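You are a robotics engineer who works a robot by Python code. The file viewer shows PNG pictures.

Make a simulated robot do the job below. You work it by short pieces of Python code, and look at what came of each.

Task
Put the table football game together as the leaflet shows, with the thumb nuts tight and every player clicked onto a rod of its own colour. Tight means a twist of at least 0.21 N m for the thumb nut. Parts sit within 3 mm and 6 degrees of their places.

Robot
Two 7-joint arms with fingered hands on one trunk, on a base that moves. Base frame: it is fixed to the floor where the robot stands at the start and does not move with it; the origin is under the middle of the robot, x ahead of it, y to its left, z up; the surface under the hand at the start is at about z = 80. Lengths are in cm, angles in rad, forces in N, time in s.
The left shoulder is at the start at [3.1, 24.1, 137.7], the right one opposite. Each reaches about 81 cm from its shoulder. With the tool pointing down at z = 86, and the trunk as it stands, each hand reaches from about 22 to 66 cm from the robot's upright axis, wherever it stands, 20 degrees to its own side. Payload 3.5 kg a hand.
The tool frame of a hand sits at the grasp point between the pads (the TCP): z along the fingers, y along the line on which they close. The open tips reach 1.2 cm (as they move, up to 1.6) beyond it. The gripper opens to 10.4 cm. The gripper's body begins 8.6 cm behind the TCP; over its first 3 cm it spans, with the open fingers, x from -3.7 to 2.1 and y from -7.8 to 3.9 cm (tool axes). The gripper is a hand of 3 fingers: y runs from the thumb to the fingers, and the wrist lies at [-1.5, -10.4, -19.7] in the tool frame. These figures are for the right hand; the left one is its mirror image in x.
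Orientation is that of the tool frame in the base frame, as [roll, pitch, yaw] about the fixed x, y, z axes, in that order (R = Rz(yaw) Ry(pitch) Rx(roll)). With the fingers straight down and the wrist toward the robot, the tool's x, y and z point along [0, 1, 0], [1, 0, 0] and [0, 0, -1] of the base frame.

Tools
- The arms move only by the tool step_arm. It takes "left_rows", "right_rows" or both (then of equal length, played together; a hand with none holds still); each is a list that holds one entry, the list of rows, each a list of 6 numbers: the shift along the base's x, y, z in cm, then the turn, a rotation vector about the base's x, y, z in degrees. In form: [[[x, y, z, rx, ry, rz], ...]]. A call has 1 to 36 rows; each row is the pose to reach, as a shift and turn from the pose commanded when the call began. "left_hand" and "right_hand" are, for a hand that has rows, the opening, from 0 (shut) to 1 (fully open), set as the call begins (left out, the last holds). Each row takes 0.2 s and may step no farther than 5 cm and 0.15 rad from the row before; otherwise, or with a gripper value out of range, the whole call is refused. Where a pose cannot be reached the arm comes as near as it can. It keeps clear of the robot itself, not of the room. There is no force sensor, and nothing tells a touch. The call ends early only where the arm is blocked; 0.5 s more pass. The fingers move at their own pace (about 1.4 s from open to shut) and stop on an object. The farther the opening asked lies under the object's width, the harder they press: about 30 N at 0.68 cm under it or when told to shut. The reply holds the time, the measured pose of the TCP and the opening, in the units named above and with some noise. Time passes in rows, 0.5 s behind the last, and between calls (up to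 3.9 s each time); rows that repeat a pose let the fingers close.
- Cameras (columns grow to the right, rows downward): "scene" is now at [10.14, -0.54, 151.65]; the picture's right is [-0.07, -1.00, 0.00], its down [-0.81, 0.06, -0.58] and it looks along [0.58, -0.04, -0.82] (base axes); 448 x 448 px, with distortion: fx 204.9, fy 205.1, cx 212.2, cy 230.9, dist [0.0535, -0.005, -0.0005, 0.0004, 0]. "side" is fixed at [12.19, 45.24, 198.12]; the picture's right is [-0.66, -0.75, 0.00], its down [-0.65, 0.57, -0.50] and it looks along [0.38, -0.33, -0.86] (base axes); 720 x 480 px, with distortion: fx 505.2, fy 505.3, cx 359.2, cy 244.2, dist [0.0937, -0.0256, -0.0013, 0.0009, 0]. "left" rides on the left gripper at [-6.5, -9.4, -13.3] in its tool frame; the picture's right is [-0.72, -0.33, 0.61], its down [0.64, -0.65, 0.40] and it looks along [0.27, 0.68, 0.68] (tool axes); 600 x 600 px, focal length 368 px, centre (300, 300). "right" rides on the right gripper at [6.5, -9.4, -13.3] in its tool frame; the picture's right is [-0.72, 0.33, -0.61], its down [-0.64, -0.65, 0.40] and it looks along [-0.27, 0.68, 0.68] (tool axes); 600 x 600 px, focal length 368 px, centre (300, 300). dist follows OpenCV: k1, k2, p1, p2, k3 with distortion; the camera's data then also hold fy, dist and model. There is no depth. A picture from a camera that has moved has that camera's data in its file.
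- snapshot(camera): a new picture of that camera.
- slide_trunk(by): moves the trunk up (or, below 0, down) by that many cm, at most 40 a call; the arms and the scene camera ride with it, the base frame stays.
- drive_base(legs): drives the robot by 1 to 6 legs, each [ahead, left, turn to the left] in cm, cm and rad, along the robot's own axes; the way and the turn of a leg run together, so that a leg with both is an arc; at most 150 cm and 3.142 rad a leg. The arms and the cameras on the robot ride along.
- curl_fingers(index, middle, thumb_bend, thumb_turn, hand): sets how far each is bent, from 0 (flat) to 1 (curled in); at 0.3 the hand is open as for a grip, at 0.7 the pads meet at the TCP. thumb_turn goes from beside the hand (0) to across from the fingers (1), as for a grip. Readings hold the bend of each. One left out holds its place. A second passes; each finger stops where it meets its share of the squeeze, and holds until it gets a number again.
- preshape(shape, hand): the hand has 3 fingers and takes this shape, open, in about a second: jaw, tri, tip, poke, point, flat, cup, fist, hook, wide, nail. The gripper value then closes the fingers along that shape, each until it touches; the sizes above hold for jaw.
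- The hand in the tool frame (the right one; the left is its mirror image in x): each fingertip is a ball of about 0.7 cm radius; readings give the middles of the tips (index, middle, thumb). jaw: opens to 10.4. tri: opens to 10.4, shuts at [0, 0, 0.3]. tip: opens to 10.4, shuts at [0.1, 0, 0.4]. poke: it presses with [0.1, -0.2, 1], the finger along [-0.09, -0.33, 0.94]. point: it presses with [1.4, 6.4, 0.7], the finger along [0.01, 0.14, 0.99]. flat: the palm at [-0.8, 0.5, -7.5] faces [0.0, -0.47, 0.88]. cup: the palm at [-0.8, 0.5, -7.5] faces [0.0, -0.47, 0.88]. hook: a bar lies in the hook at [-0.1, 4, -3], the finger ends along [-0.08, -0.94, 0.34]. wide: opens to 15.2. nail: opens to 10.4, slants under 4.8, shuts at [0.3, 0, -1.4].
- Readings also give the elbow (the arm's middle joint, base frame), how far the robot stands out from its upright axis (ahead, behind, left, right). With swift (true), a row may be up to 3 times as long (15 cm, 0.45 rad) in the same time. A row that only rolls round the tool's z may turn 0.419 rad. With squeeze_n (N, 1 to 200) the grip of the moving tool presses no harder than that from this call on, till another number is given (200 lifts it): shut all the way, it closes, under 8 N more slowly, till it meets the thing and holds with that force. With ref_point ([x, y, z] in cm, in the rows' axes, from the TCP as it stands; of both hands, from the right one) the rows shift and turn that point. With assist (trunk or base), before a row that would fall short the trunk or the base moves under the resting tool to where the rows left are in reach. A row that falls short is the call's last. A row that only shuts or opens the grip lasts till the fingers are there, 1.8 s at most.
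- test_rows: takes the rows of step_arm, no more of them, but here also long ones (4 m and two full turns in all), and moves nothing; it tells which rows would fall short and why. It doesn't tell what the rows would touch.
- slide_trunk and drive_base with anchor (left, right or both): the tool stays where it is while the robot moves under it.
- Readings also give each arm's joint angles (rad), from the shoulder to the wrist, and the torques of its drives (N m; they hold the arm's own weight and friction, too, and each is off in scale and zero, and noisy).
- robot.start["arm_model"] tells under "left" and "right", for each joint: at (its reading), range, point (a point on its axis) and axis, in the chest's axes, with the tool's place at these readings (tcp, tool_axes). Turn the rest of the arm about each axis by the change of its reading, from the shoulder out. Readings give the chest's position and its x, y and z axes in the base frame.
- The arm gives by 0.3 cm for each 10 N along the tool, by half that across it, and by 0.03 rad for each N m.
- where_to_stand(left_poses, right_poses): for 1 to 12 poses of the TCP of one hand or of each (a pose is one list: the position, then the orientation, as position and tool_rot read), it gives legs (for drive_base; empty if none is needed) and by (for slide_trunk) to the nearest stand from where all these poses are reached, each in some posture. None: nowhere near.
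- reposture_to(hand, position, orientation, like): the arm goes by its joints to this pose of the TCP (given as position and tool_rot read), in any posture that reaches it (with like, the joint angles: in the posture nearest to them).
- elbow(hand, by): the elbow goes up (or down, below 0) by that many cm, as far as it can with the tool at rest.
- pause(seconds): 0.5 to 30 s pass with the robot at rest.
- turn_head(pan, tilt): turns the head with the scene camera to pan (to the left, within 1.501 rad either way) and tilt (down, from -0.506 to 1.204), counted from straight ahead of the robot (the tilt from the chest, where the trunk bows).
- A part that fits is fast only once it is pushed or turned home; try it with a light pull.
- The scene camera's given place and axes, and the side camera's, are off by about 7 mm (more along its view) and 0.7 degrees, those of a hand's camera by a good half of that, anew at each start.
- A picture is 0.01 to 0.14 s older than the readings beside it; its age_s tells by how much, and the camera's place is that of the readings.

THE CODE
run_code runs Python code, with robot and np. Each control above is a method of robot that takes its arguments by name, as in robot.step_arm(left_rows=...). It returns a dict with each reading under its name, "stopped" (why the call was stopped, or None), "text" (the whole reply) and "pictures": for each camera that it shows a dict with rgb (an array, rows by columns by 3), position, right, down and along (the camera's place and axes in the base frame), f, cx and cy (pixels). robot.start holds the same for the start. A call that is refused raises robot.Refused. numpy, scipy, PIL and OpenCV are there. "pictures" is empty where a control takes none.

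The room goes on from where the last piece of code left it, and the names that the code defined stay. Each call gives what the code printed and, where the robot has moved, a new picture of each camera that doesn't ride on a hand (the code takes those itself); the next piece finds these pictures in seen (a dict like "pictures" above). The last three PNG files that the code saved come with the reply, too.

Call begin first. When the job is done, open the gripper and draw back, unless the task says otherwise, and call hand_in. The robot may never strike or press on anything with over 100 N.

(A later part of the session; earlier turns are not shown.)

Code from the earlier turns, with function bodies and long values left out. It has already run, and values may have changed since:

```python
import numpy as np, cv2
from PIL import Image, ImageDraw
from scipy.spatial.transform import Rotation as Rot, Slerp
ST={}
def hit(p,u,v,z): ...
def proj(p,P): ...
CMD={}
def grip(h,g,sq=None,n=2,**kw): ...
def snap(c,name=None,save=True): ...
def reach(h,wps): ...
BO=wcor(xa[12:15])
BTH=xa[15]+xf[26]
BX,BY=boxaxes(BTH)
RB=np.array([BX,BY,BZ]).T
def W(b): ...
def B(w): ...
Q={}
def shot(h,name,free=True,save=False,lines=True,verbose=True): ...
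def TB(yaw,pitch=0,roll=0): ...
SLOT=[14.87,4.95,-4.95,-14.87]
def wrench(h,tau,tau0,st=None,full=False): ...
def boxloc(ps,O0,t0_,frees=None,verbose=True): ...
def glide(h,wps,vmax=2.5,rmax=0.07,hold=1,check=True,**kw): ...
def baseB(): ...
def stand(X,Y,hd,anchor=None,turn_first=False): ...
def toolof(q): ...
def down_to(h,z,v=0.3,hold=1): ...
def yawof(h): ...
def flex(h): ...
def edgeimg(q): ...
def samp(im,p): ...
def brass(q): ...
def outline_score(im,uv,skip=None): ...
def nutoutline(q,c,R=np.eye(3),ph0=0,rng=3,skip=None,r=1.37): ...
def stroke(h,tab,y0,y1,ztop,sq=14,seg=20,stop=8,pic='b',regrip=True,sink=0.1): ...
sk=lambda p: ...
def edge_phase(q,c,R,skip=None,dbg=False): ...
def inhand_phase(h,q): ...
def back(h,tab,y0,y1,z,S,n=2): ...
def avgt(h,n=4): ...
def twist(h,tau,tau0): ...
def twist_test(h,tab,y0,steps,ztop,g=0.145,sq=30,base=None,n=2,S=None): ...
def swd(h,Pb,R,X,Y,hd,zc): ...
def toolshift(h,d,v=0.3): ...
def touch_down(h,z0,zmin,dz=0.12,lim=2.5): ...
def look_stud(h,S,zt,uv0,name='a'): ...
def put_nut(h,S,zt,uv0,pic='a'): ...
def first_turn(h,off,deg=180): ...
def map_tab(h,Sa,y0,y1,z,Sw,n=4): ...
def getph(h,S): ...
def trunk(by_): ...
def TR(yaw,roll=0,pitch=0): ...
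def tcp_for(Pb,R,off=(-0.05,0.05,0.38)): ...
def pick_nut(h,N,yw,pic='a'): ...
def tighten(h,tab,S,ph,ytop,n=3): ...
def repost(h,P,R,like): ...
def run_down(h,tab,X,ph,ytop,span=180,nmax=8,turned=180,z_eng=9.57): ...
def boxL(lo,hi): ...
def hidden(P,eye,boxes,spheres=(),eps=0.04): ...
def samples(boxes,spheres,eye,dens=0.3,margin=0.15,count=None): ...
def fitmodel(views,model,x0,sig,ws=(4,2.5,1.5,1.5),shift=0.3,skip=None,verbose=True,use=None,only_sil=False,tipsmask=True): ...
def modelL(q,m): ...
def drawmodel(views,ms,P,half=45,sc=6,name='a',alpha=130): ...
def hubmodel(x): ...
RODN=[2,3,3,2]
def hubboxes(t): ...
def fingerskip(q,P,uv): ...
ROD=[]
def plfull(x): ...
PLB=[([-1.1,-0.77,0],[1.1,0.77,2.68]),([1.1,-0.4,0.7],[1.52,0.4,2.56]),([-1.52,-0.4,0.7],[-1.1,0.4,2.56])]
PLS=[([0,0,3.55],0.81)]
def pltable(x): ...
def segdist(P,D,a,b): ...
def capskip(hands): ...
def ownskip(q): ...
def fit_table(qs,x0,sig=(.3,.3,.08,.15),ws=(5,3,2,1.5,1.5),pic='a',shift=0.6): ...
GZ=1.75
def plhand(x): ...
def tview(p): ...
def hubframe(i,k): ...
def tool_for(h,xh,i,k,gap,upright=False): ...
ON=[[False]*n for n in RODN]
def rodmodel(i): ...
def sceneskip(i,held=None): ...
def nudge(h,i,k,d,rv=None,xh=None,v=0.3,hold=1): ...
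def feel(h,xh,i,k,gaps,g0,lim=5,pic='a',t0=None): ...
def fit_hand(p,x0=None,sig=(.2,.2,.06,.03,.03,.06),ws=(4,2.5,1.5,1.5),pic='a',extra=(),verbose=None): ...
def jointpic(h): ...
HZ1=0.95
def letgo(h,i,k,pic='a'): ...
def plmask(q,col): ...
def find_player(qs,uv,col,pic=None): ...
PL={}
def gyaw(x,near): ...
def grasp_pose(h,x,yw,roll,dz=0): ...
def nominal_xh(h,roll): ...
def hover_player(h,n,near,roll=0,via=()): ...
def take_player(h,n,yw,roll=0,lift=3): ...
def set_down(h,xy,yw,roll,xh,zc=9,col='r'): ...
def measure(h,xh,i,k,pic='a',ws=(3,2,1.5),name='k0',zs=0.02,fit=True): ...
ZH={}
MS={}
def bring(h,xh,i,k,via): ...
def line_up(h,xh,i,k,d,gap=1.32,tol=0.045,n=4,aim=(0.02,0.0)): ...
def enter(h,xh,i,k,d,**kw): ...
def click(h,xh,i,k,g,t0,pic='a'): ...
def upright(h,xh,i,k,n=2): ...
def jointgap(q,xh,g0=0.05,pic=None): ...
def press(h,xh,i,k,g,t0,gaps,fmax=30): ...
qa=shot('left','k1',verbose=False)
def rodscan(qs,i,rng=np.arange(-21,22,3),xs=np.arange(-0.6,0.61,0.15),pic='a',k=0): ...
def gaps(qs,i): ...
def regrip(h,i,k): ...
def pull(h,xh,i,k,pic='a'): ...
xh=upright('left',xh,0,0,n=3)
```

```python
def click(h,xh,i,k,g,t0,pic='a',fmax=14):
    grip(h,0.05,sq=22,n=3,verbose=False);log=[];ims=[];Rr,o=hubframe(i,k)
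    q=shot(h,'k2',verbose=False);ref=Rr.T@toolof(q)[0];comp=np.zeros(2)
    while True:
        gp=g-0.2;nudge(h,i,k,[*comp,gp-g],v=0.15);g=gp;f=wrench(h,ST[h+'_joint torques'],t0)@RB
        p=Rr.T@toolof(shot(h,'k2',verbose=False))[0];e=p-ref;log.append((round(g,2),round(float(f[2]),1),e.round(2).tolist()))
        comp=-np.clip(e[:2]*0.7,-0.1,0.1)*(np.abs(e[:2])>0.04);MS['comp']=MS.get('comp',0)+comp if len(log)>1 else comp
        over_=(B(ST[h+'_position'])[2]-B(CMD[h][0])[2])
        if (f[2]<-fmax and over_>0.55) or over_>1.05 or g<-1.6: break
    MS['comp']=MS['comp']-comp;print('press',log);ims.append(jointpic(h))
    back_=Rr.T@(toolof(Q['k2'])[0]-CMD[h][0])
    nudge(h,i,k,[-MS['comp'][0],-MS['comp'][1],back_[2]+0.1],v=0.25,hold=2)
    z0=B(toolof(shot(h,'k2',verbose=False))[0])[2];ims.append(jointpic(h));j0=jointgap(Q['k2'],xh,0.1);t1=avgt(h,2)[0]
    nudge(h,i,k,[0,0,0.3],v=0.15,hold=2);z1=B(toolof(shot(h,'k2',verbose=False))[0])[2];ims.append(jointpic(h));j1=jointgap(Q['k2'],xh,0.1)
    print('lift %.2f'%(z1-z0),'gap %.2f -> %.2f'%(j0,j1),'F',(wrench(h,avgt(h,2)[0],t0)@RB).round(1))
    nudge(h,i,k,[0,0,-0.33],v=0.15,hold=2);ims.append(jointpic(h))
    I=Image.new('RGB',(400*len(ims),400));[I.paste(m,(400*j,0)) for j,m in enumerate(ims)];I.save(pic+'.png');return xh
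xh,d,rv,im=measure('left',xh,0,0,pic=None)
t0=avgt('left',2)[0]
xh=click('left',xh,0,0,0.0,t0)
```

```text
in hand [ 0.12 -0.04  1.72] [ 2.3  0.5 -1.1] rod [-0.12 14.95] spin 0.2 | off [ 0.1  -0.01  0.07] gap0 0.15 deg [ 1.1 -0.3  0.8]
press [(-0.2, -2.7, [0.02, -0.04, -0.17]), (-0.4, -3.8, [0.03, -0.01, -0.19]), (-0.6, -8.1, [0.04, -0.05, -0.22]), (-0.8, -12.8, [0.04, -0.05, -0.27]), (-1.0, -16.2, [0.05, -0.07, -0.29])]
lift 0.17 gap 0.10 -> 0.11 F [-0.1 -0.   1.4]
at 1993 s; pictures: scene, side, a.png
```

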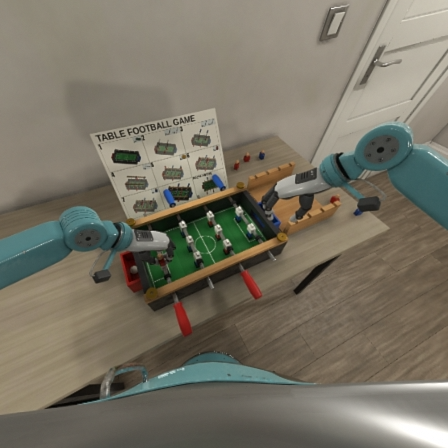

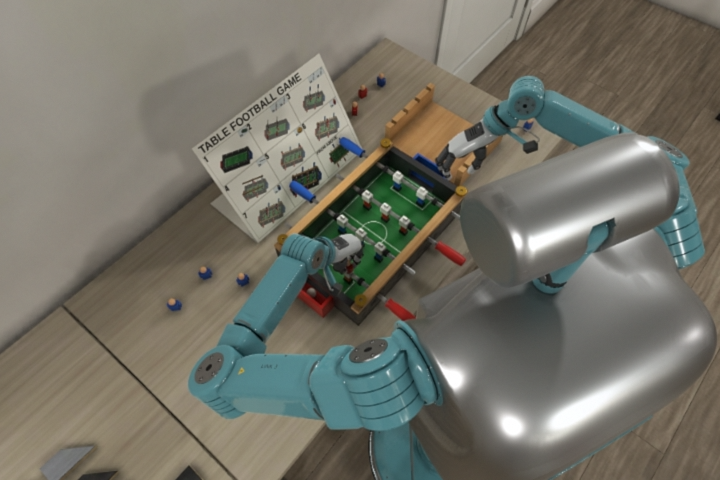

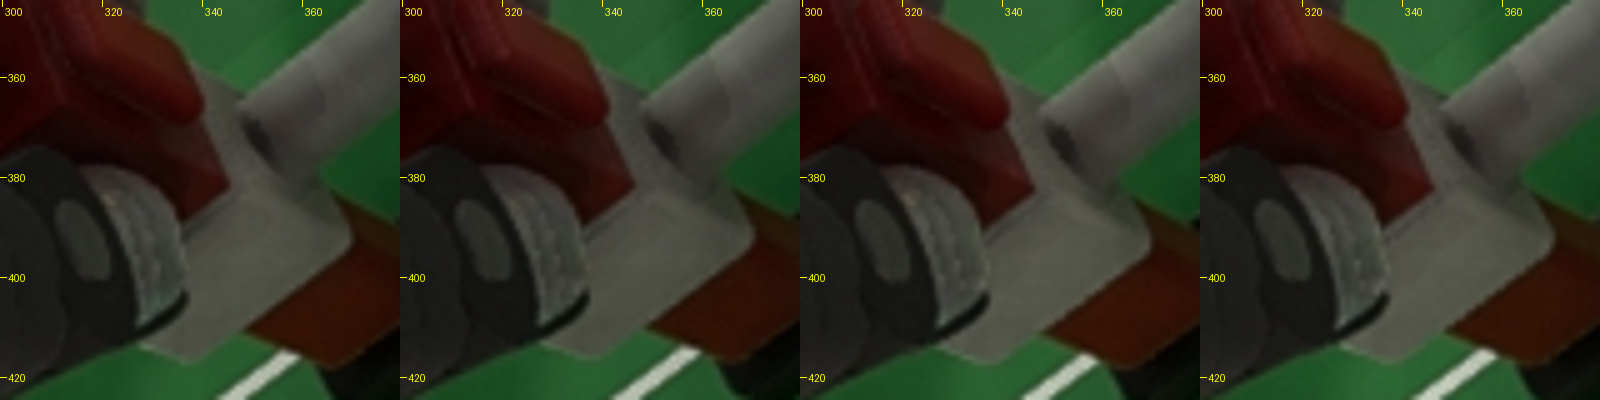

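```python
names=['upright','letgo','click','enter','bring','take_player','hover_player','find_player','set_down','regrip','measure','nudge','jointgap','jointpic','rodscan','gaps','hubframe','tool_for']
xh=upright('left',xh,0,0); letgo('left',0,0)
v=gaps([Q['k1']],0)
Image.fromarray(Q['k1']['rgb']).save('b.png')
```

```text
in hand [ 0.15 -0.09  1.73] [ 2.6  0.6 -1. ] rod [-0.14 15.  ] spin 0.2 | off [ 0.13 -0.04 -0.12] gap0 0.02 deg [ 1.3 -0.4  0.7]
in hand [ 0.15 -0.09  1.73] [ 2.4  0.3 -0.9] rod [-0.07 14.99] spin -0.2 | off [ 0.14 -0.04 -0.11] gap0 0.03 deg [ 0.8 -0.4  0.6]
rod 0 [-0.03 15.01  5.59 -0.02  4.04] spin -1.4
rod 0 [-0.03 15.02  5.57 -0.03  4.05] spin -1.6 gaps {0: np.float64(0.07), 1: np.float64(0.05)} sd [0.04 0.2 ]
at 1998 s; pictures: scene, side, a.png, b.png
```

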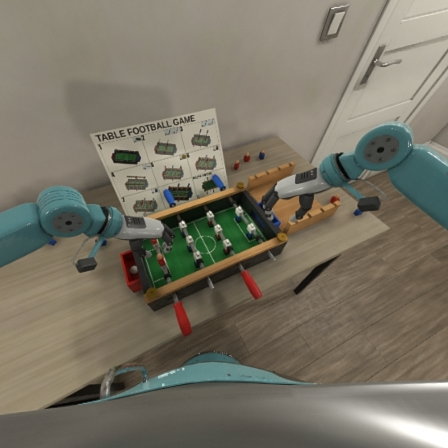

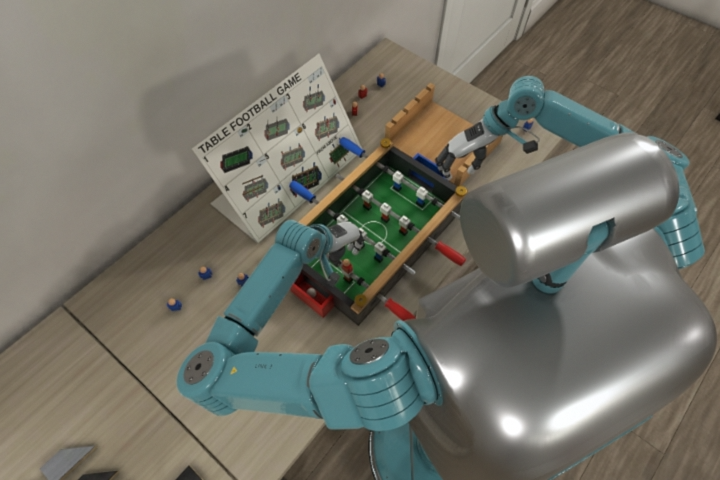

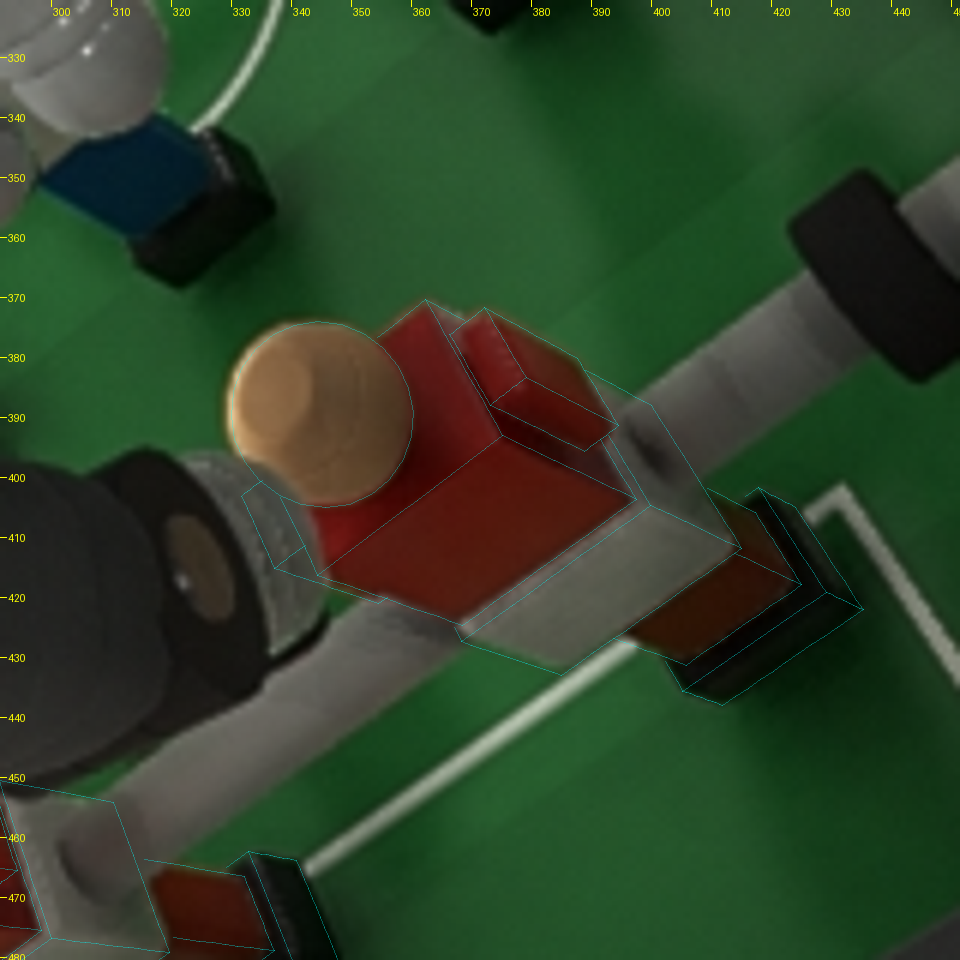

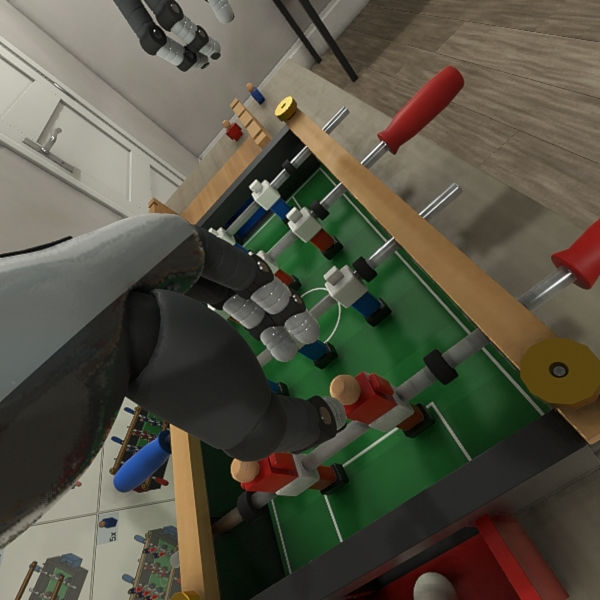

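```python
down_to('left',25,2.5)
print(ST['left_joint angles'],ST['right_joint angles'])
stand(-45.8,-30,35,turn_first=True)
print(np.round(baseB(),1),ST['chest position'])
q=shot('right','r0',verbose=False);Image.fromarray(q['rgb']).save('a.png')
```

```text
[1.056, 0.866, -0.969, 2.128, 1.377, -1.199, -0.089] [0.782, 0.873, -0.684, 1.869, 1.429, -1.29, -0.515]
base [-45.3 -30.2  35.9] None 2005.5 [] L [-19.9   2.7  24.9] R [  2.4 -21.2  19.8]
[-45.3 -30.2  35.9] [22.24, -37.79, 129.22]
at 2005 s; pictures: scene, side, a.png
```

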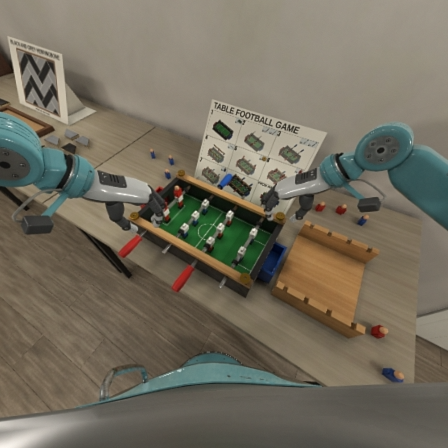

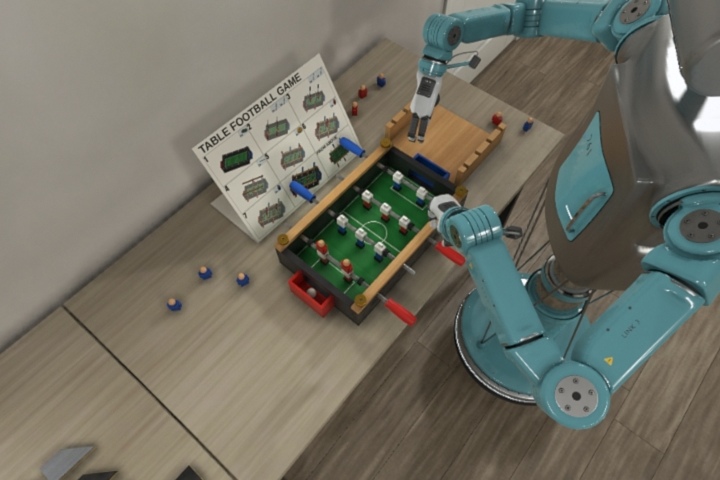

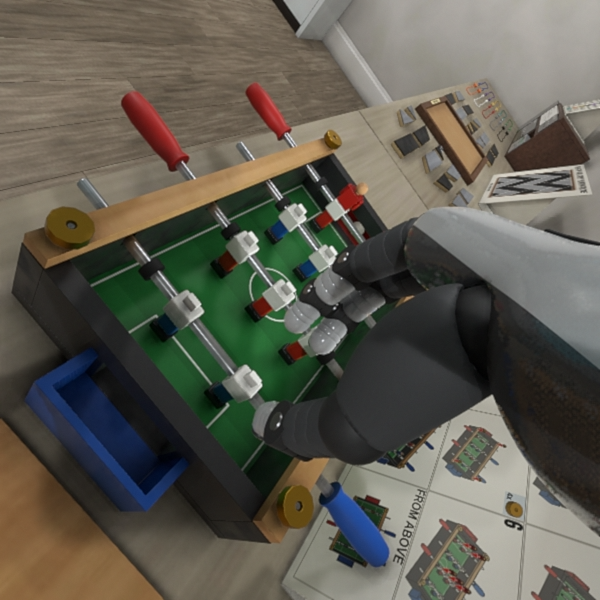

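```python
print(BO,np.degrees(BTH))
s=seen['scene']
for uv in [(380,331),(393,375),(321,206),(341,209),(363,220)]:
    try: print(uv,B(hit(s,*uv,BO[2]+0.2)).round(1))
    except Exception as e: print(e)
print(PL)
```

```text
[61.586 -3.217 81.856] 7.73562036891293
(380, 331) [ -3.2 -55.8   0.2]
(393, 375) [-12.  -59.3   0.2]
(321, 206) [ 33.7 -31.4   0.2]
(341, 209) [ 36.  -38.2   0.2]
(363, 220) [ 34.4 -46.1   0.2]
{'rL2': array([12.278, 44.056, -2.018, -2.338]), 'bL3': array([24.197, 46.973, -1.888, -2.304]), 'bL2': array([25.   , 36.572, -1.836, -2.091]), 'bL1': array([16.451, 31.728, -1.825,  1.247]), 'rR1': array([ 32.73 , -30.309,  -1.933,  -0.949]), 'rR2': array([ 35.412, -37.317,  -1.901,   1.332]), 'bR1': array([ 33.964, -44.919,  -1.819,  -0.096])}
at 2005 s; pictures: none, as the robot has not moved
```

```python
r=boxloc([Q['r0']['raw']],BO,BTH)
for yw in (-30,0,30,60,90):
    print(yw,[ (swd('right',[-3,-56,z],TB(yw),-45.3,-30.2,35.9,129.2), reach('right',[(W([0,-45,18]),TB((yw+48)/2)),(W([-3,-56,z]),TB(yw))])) for z in (10,0)])
```

```text
box shift [-0.01 -0.    0.  ] turn 0.07 n [66] [44] med 0.17
-30 [(23.4, False), (31.7, False)]
0 [(24.8, False), (32.7, False)]
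30 [(28.5, True), (35.6, True)]
60 [(32.9, True), (39.2, True)]
90 [(36.9, True), (42.6, True)]
at 2005 s; pictures: scene, side
```

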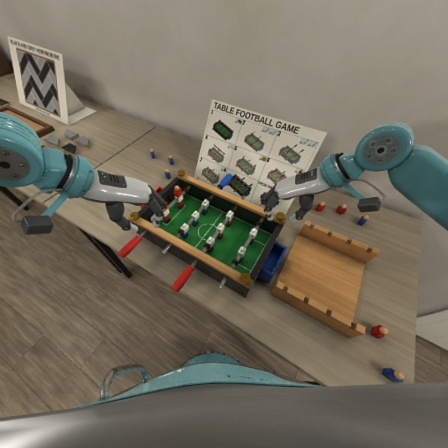

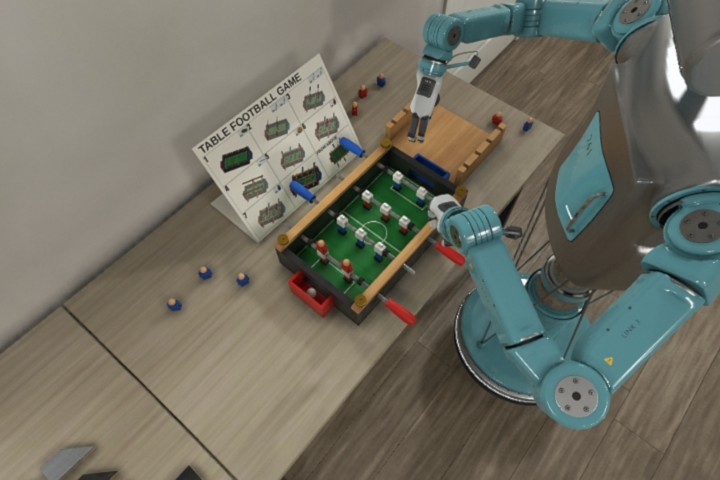

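```python
b=baseB()
for X,Y,hd,zc in [(-45.3,-30.2,35.9,129.2),(-45.3,-30.2,35.9,122),(-45.3,-30.2,45,122),(-45.3,-25,42,122),(-45.3,-25,50,122),(-45.3,-20,50,122)]:
    print((X,Y,hd,zc),'rR1',swd('right',[32.7,-30.3,-0.3],TB(35.7),X,Y,hd,zc),'rR2',swd('right',[35.4,-37.3,-0.3],TB(-13.7),X,Y,hd,zc),'bR1',swd('right',[34,-44.9,-0.3],TB(84.5),X,Y,hd,zc),swd('right',[34,-44.9,-0.3],TR(84.5,-20),X,Y,hd,zc),
      'rod2',[swd('right',[x,-4.95,z],TB(90),X,Y,hd,zc) for x in (-6,6) for z in (8,15.5)],'rod3',[swd('right',[x,-14.87,z],TB(90),X,Y,hd,zc) for x in (-4,4) for z in (8,15.5)])
print(ROD)
```

```text
(-45.3, -30.2, 35.9, 129.2) rR1 60.1 rR2 60.2 bR1 68.3 62.5 rod2 [43.5, 40.7, 50.9, 48.5] rod3 [38.3, 35.0, 43.9, 41.1]
(-45.3, -30.2, 35.9, 122) rR1 55.9 rR2 56.0 bR1 64.7 58.6 rod2 [39.5, 37.8, 47.2, 45.8] rod3 [33.8, 31.8, 39.8, 38.1]
(-45.3, -30.2, 45, 122) rR1 53.4 rR2 53.4 bR1 63.2 57.1 rod2 [35.8, 33.9, 43.5, 41.9] rod3 [30.3, 28.0, 36.4, 34.5]
(-45.3, -25, 42, 122) rR1 53.8 rR2 53.7 bR1 64.8 58.7 rod2 [33.2, 31.1, 41.5, 39.9] rod3 [28.6, 26.3, 35.2, 33.3]
(-45.3, -25, 50, 122) rR1 52.3 rR2 52.1 bR1 64.1 58.1 rod2 [30.1, 27.8, 38.6, 36.8] rod3 [26.0, 23.4, 32.6, 30.6]
(-45.3, -20, 50, 122) rR1 52.7 rR2 52.4 bR1 65.8 59.9 rod2 [26.9, 24.4, 36.2, 34.3] rod3 [24.4, 21.6, 31.4, 29.3]
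[array([-0.028, 15.014,  5.592, -0.024,  4.04 ]), array([0.047, 4.952, 5.59 , 0.091, 6.236]), array([ 0.067, -4.934,  5.657, -0.035,  6.2  ]), array([ -0.11 , -14.894,   5.668,  -0.062,   3.996])]
at 2005 s; pictures: none, as the robot has not moved
```

```python
glide('right',[(W([4,-26,26]),TB(60))],vmax=2.5,rmax=0.1)
down_to('left',29,2.5)
stand(-45.3,-30.2,41)
trunk(-7)
grip('right',0.3,n=2,verbose=False)
print(ST['right_joint angles'],ST['right_fingertips'])
yw=hover_player('right','rR1',35,via=[(W([22,-33,14]),TB(40))]);print(yw)
Image.fromarray(Q['pv4']['rgb']).save('b.png')
```

```text
right B [  3.9  -26.01  26.02] err [-0.1  -0.01  0.02] [ 0.2  0.1 -0.1] w 3.87 q [ 0.72  1.08 -0.55  2.24  1.07 -1.35  0.47] t 2008.4
base [-44.8 -30.6  41.1] None 2012.1 [] L [-22.2   5.   29.1] R [  4.2 -21.1  26. ]
chest [24.01, -36.33, 122.45] None L [-22.3   4.9  22.2] R [  4.2 -21.2  19.2]
[0.691, 1.098, -0.475, 2.304, 1.066, -1.368, 0.485] [[0.89, 2.24, 0.44], [-0.88, 2.25, 0.33], [-0.01, -2.32, 0.24]]
right B [ 32.77 -30.3    4.77] err [-0.04 -0.05 -0.18] [0.  0.1 0.3] w 3.14 q [ 0.78  0.88 -0.49  1.09  0.97 -0.93 -0.  ] t 2021.0
n [80] med 0.51 shifts [-0.1  0.1]
player [ 32.76 -30.47  -2.  ] yaw -54.7 [0.05 0.03 0.06 0.01]
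35.25463299792955
at 2021 s; pictures: scene, side, a.png, b.png
```

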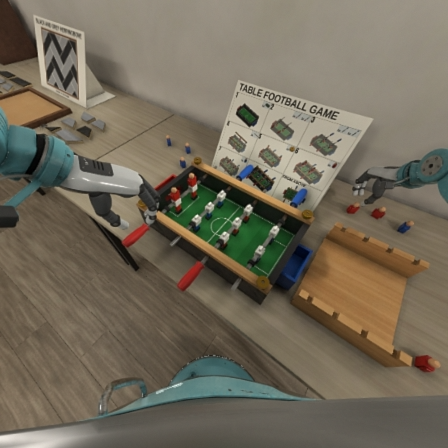

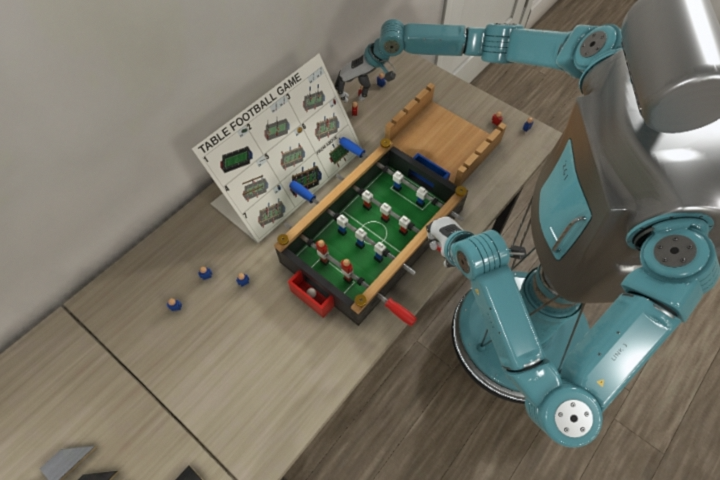

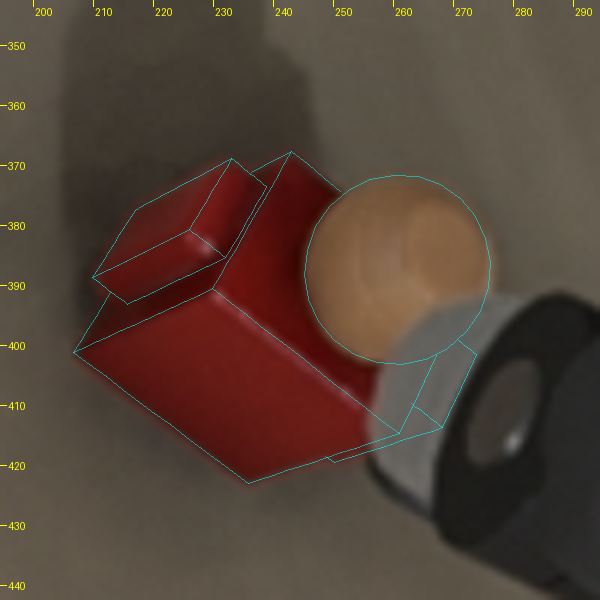

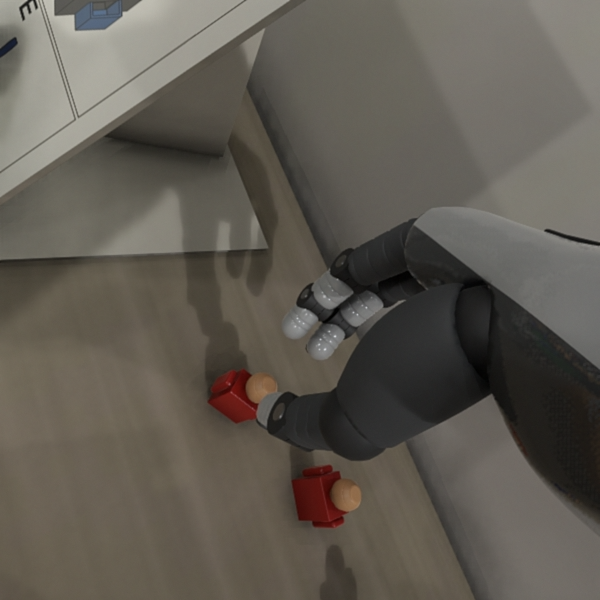

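```python
xh=take_player('right','rR1',yw,0)
print(ST['right_gripper_width'])
```

```text
right B [ 32.9  -30.44  -0.18] err [ 0.06 -0.02 -0.13] [0.1 0.2 0.1] w 3.14 q [ 0.76  0.81 -0.49  0.94  0.98 -0.82 -0.08] t 2023.1
off [ 0.14 -0.1  -0.07] 0.7
off [ 0.14 -0.04 -0.06] 0.4
off [ 0.01  0.03 -0.06] 0.5
[[0.94, 1.26, 0.36], [-0.9, 1.19, 0.45], [0.03, -1.24, 0.19]]
in hand [-0.01  0.08  1.75] [-0.1  0.6  3. ]
1.19
at 2030 s; pictures: scene, side, b.png
```

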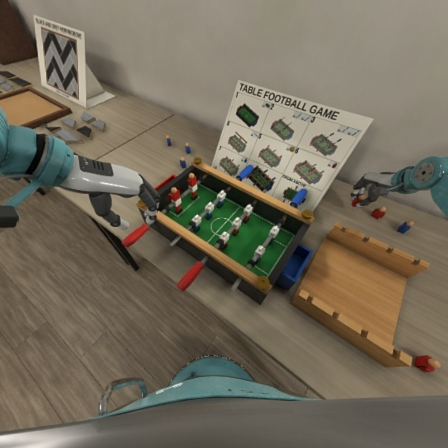

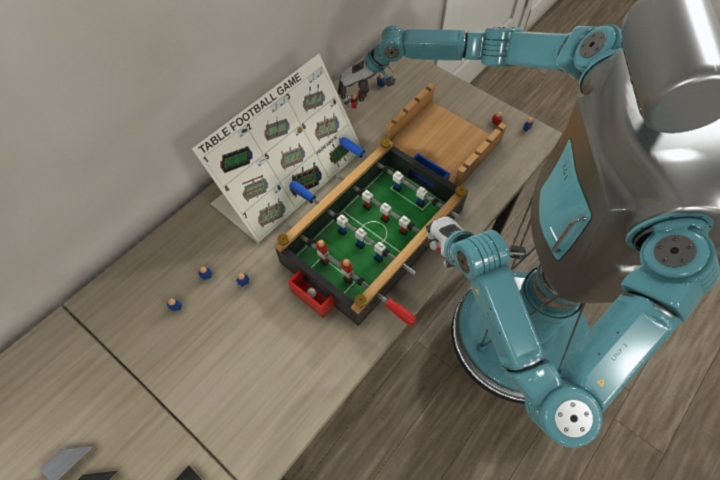

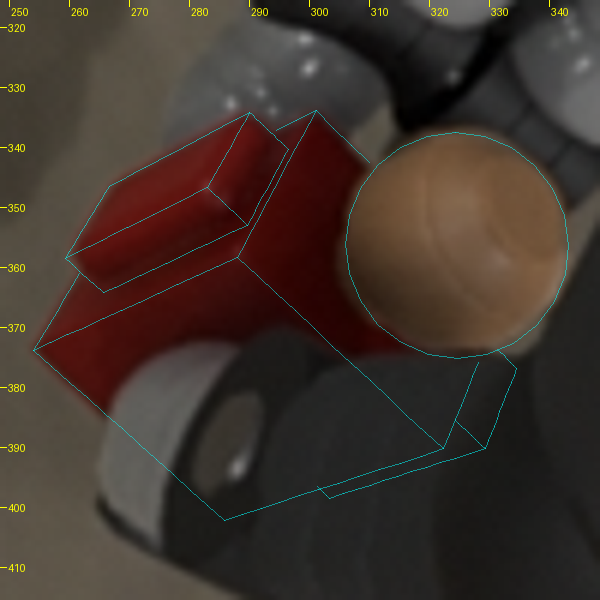

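```python
print(ON)
xh,d=bring('right',xh,2,2,via=[(W([19,-33,15.5]),TB(50)),(W([6,-18,15.5]),TB(80))])
Image.fromarray(Q['k0']['rgb']).save('b.png')
```

```text
[[True, True], [False, False, False], [False, False, False], [False, False]]
right B [ 6.27 -5.05 11.01] err [ 0.03 -0.23  0.05] [-0.2  0.1  0.1] w 1.26 q [ 0.97  0.54 -0.77  1.56  1.07 -1.29 -0.24] t 2039.0
in hand [-0.03  0.05  1.74] [0.4 1.2 3.3] rod [ 0.08 -4.98] spin 0.5 | off [ 0.03 -0.02  2.8 ] gap0 2.80 deg [-3.2  0.5 -0.2]
at 2039 s; pictures: scene, side, a.png, b.png
```

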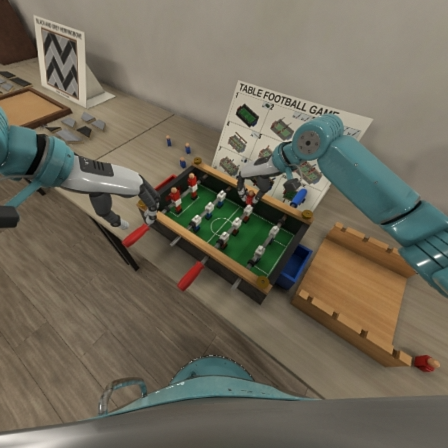

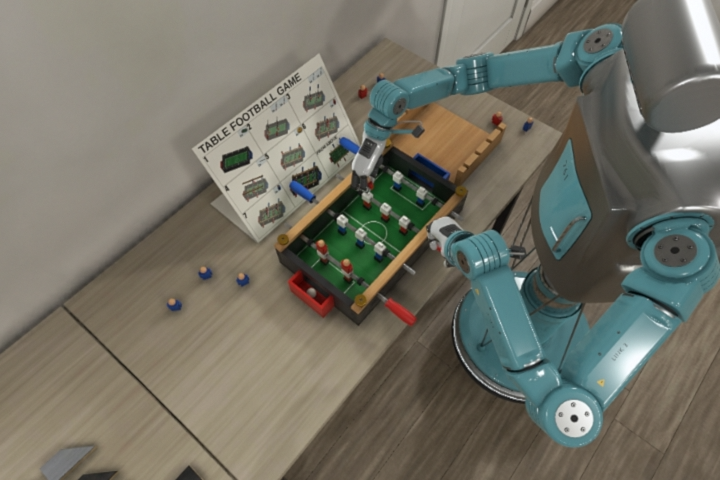

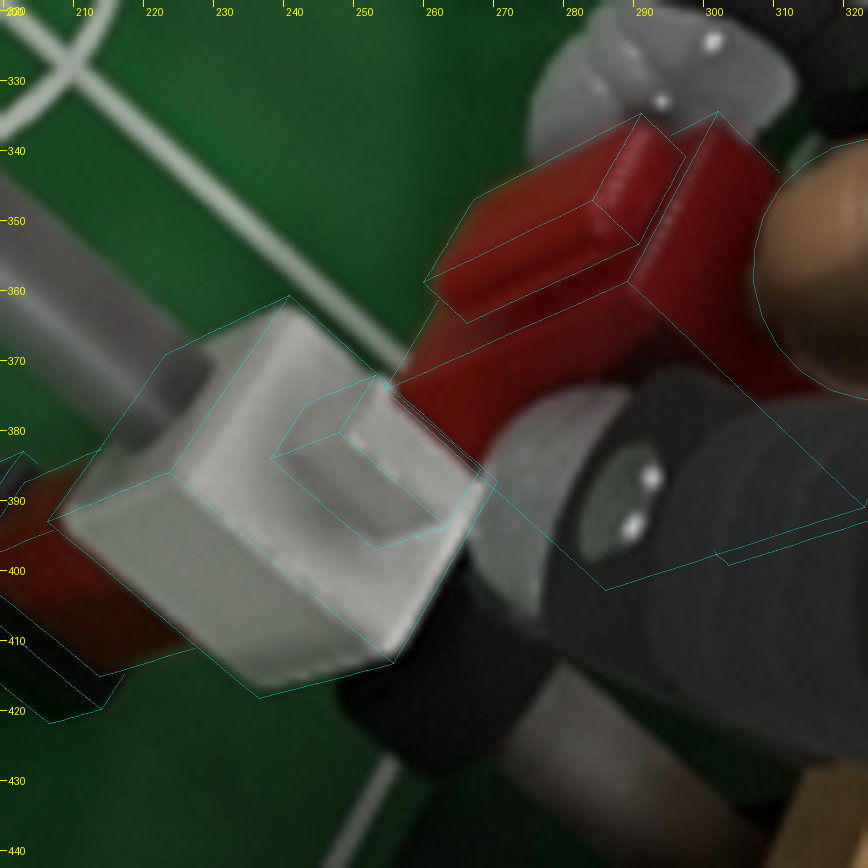

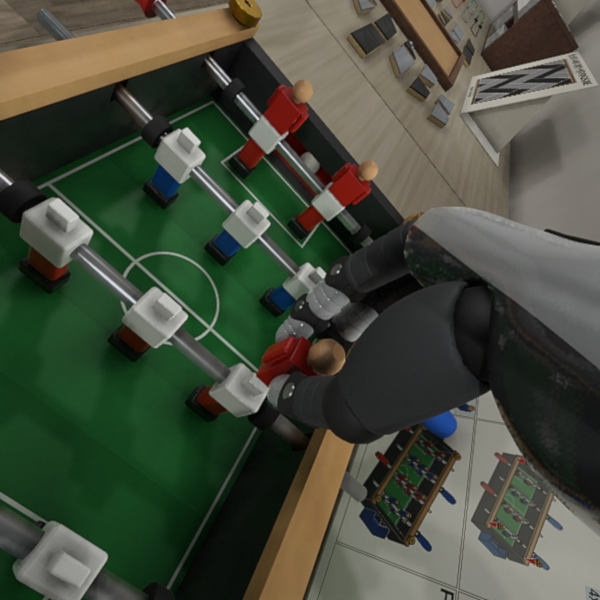

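```python
xh,d,g,t0,ok=enter('right',xh,2,2,d)
```

```text
in hand [-0.03  0.04  1.74] [0.7 0.9 4.6] rod [ 0.08 -4.97] spin 0.3 | off [0.07 0.06 1.23] gap0 1.35 deg [-3.4  0.2 -1.5]
in hand [-0.03  0.03  1.74] [0.6 0.7 4.5] rod [ 0.09 -4.97] spin 0.6 | off [-0.    0.13  1.27] gap0 1.40 deg [-1.2 -0.3 -0.4]
in hand [-0.03  0.03  1.74] [0.8 0.8 4.3] rod [ 0.09 -4.98] spin 0.6 | off [0.09 0.03 1.33] gap0 1.41 deg [-0.3 -0.  -0.2]
in hand [-0.04  0.04  1.74] [0.8 0.7 4.4] rod [ 0.09 -4.98] spin 0.6 | off [0.01 0.02 1.27] gap0 1.30 deg [-0.3 -0.1 -0.3]
cmd gap 1.1 F [-0.  -0.1  0.1] in hand [-0.04  0.    1.74] [ 1.  -0.7  4.9] rod [ 0.09 -4.98] spin 0.6 | off [ 0.02 -0.02  1.16] gap0 1.15 deg [-0.4 -1.5 -0.8]
cmd gap 0.92 F [0.1 0.  0.1] in hand [-0.05 -0.    1.74] [ 1.  -0.9  5.4] rod [ 0.09 -4.97] spin 0.6 | off [ 0.03 -0.03  1.02] gap0 1.01 deg [-0.4 -1.6 -1.3]
cmd gap 0.74 F [-0.7 -0.  -0.2] in hand [-0.02  0.    1.74] [ 1.  -1.2  4.4] rod [ 0.09 -4.99] spin 2.5 | off [0.02 0.05 0.79] gap0 0.85 deg [-2.3 -2.  -0.3]
cmd gap 0.5 F [-0.5  0.3 -0.3] in hand [0.02 0.02 1.74] [ 0.8 -1.   4.8] rod [-0.01 -4.98] spin 1.4 | off [0.02 0.03 0.53] gap0 0.58 deg [-1.  -1.8 -0.7]
cmd gap 0.25 F [-0.3 -0.3  0.3] in hand [0.02 0.01 1.74] [ 0.8 -1.1  5. ] rod [-0.01 -4.98] spin 1.5 | off [0.03 0.04 0.33] gap0 0.39 deg [-1.2 -1.9 -0.8]
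ENTERED
at 2051 s; pictures: scene, side, a.png
```

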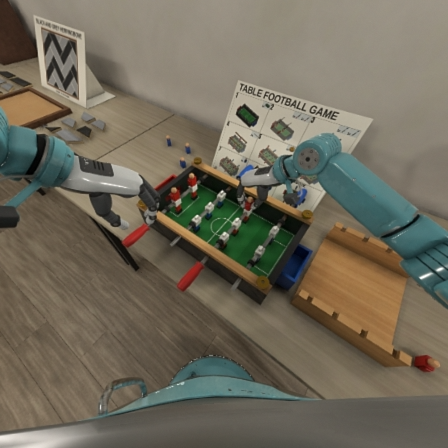

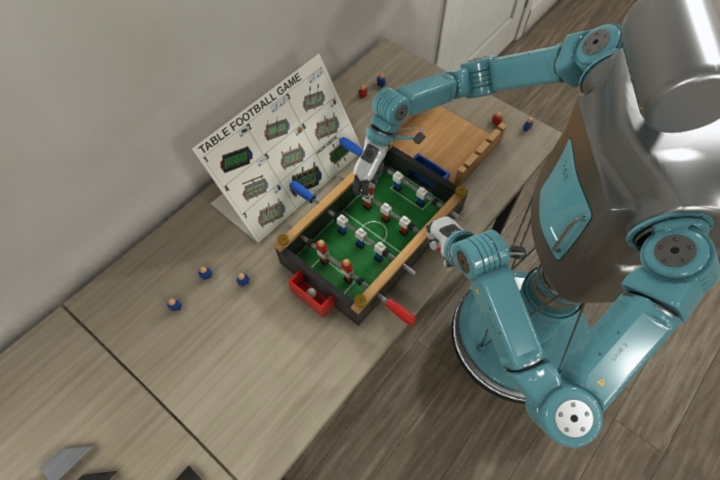

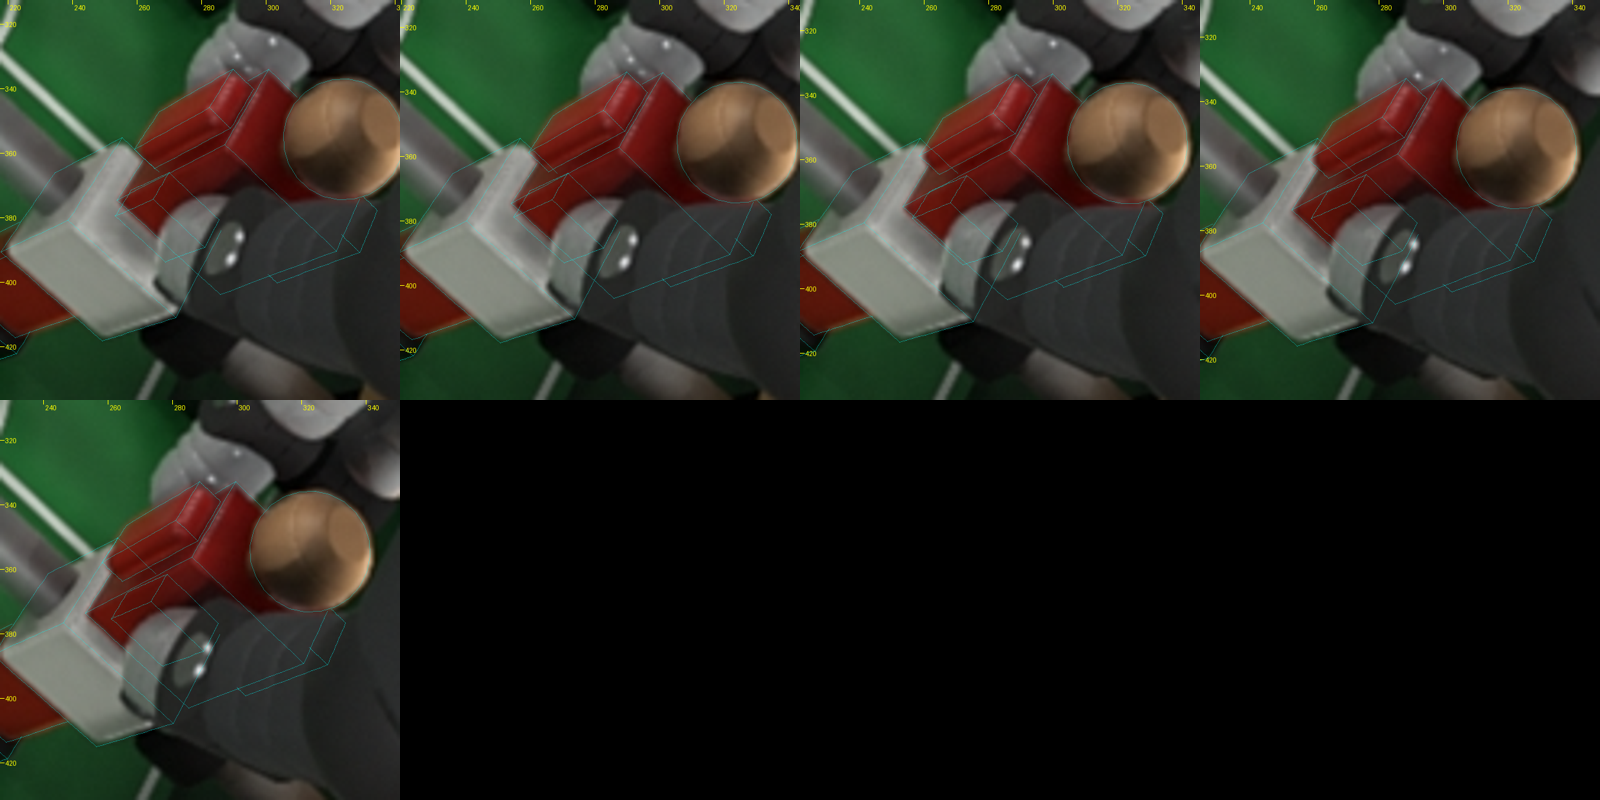

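```python
xh=click('right',xh,2,2,g,t0)
```

```text
press [(0.05, 0.0, [0.04, -0.04, -0.28]), (-0.15, -3.7, [-0.02, -0.0, -0.31]), (-0.35, -5.7, [-0.01, 0.02, -0.33]), (-0.55, -7.3, [-0.02, 0.04, -0.35]), (-0.75, -13.1, [-0.01, 0.05, -0.39]), (-0.95, -13.7, [-0.01, 0.06, -0.42]), (-1.15, -16.8, [-0.0, 0.06, -0.44])]
lift 0.14 gap 0.16 -> 0.15 F [ 0.2 -0.   0.4]
at 2066 s; pictures: scene, side, a.png
```

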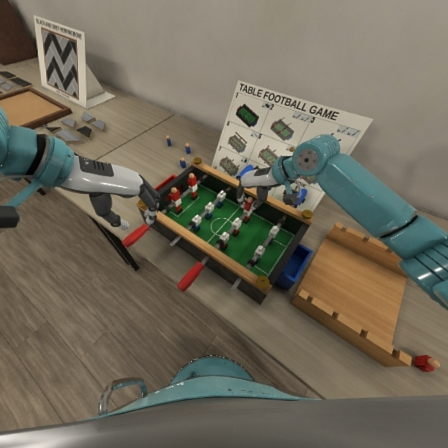

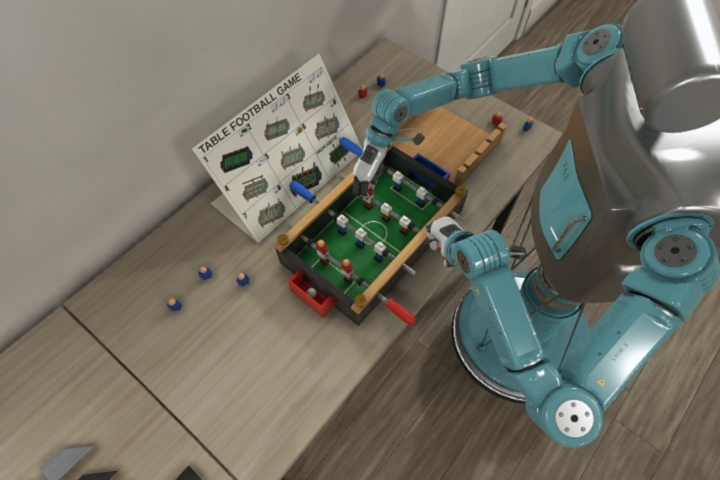

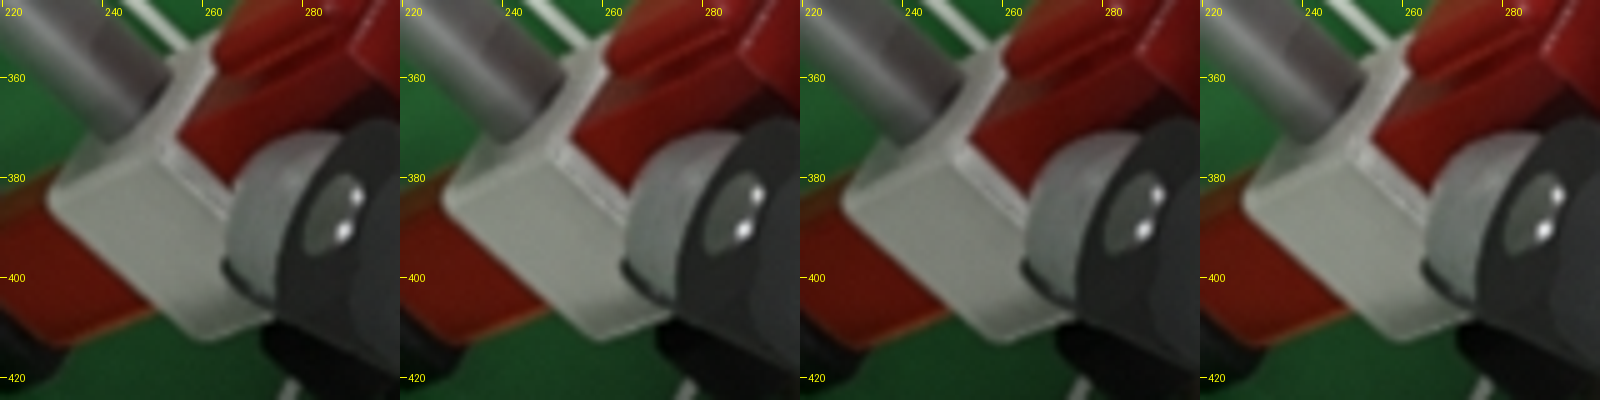

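```python
def lighttest(h,xh,i,k,t0,fmax=1.8,steps=(0.3,0.1,0.1,0.1,0.1,0.1),pic='a'):
    z0=B(toolof(shot(h,'k2',verbose=False))[0])[2];ims=[jointpic(h)];j0=jointgap(Q['k2'],xh,0.1);tot=0;log=[(0,0,round(j0,2))]
    for s in steps:
        nudge(h,i,k,[0,0,s],v=0.12,hold=2);tot+=s
        z1=B(toolof(shot(h,'k2',verbose=False))[0])[2];j1=jointgap(Q['k2'],xh,0.1);f=(wrench(h,avgt(h,3)[0],t0)@RB)[2]
        log.append((round(tot,2),round(z1-z0,2),round(j1,2),round(float(f),1)))
        if f>fmax or j1-j0>0.15: break
    ims.append(jointpic(h));nudge(h,i,k,[0,0,-tot-0.03],v=0.2,hold=2);ims.append(jointpic(h))
    print('pull (cmd, lift, gap, F)',[tuple(float(x) for x in l) for l in log])
    I=Image.new('RGB',(400*len(ims),400));[I.paste(m,(400*j,0)) for j,m in enumerate(ims)];I.save(pic+'.png')
lighttest('right',xh,2,2,t0)
```

```text
pull (cmd, lift, gap, F) [(0.0, 0.0, 0.17), (0.3, 0.09, 0.14, 0.9), (0.4, 0.26, 0.14, 0.6), (0.5, 0.34, 0.14, 0.7), (0.6, 0.4, 0.14, 0.7), (0.7, 0.43, 0.15, 2.7)]
at 2082 s; pictures: scene, side, a.png
```

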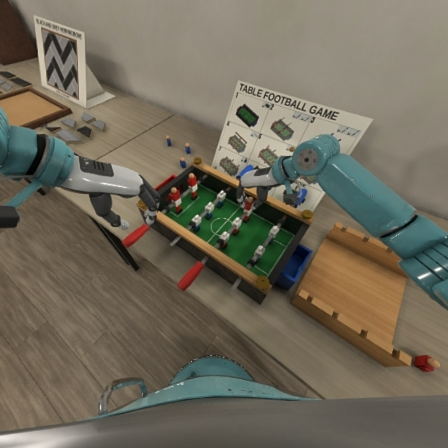

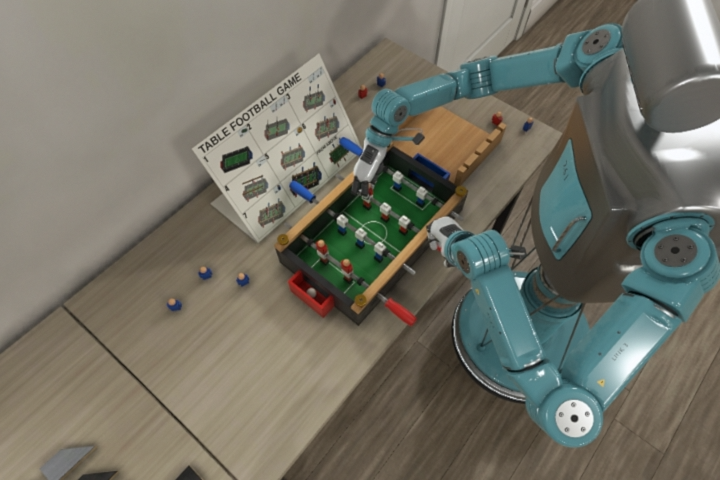

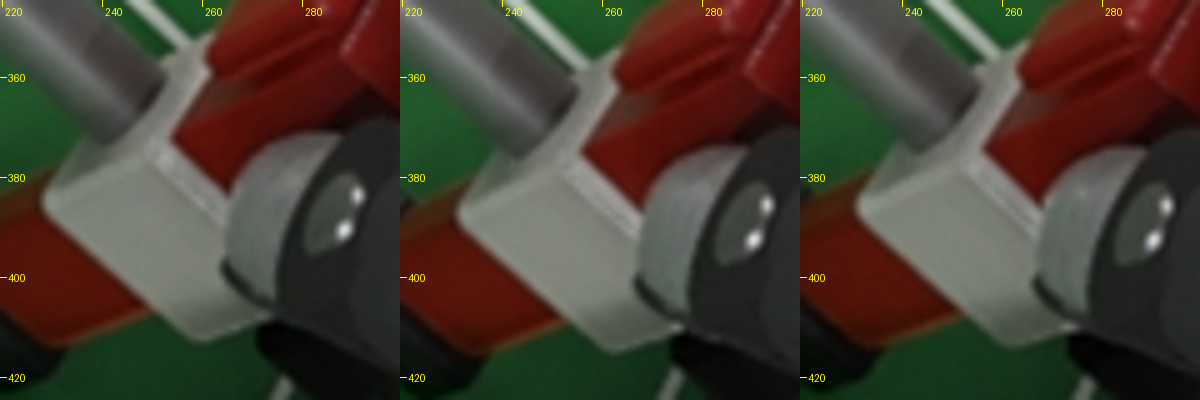

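```python
xh=upright('right',xh,2,2); letgo('right',2,2,pic='c')
v=gaps([Q['k1']],2)
down_to('right',15.5,2)
yw=hover_player('right','rR2',-14,via=[(W([6,-18,15.5]),TB(75)),(W([22,-34,15.5]),TB(25))]);print(yw)
Image.fromarray(Q['pv4']['rgb']).save('b.png')
```

```text
in hand [-0.15  0.07  1.75] [ 0.1 -4.2  7.5] rod [ 0.15 -4.98] spin 0.3 | off [ 0.1   0.12 -0.03] gap0 0.15 deg [ 0.7 -5.  -3.1]
in hand [-0.22  0.1   1.76] [-0.3 -5.4  7.8] rod [ 0.15 -4.98] spin -0.1 | off [ 0.12  0.14 -0.03] gap0 0.19 deg [ 1.  -6.2 -3.5]
in hand [-0.09  0.04  1.74] [ 0.4 -0.4  6.7] rod [ 0.05 -4.99] spin -0.1 | off [ 0.09  0.12 -0.  ] gap0 0.17 deg [ 0.1 -1.2 -2.5]
rod 2 [ 0.01 -5.02  5.59 -0.    6.18] spin -0.0
rod 2 [-0.01 -5.03  5.58  0.    6.17] spin 0.2 gaps {2: np.float64(0.19)} sd [0.02]
right B [ 35.45 -37.39   4.96] err [-0.05 -0.04  0.01] [0.2 0.4 0.1] w 3.11 q [ 0.79  0.84 -0.46  1.1   0.42 -1.2   0.96] t 2098.2
n [82] med 0.57 shifts [-0.2  0.1]
player [ 35.38 -37.43  -1.99] yaw 76.4 [0.04 0.04 0.06 0.01]
-13.578147993049754
at 2098 s; pictures: scene, side, c.png, a.png, b.png
```

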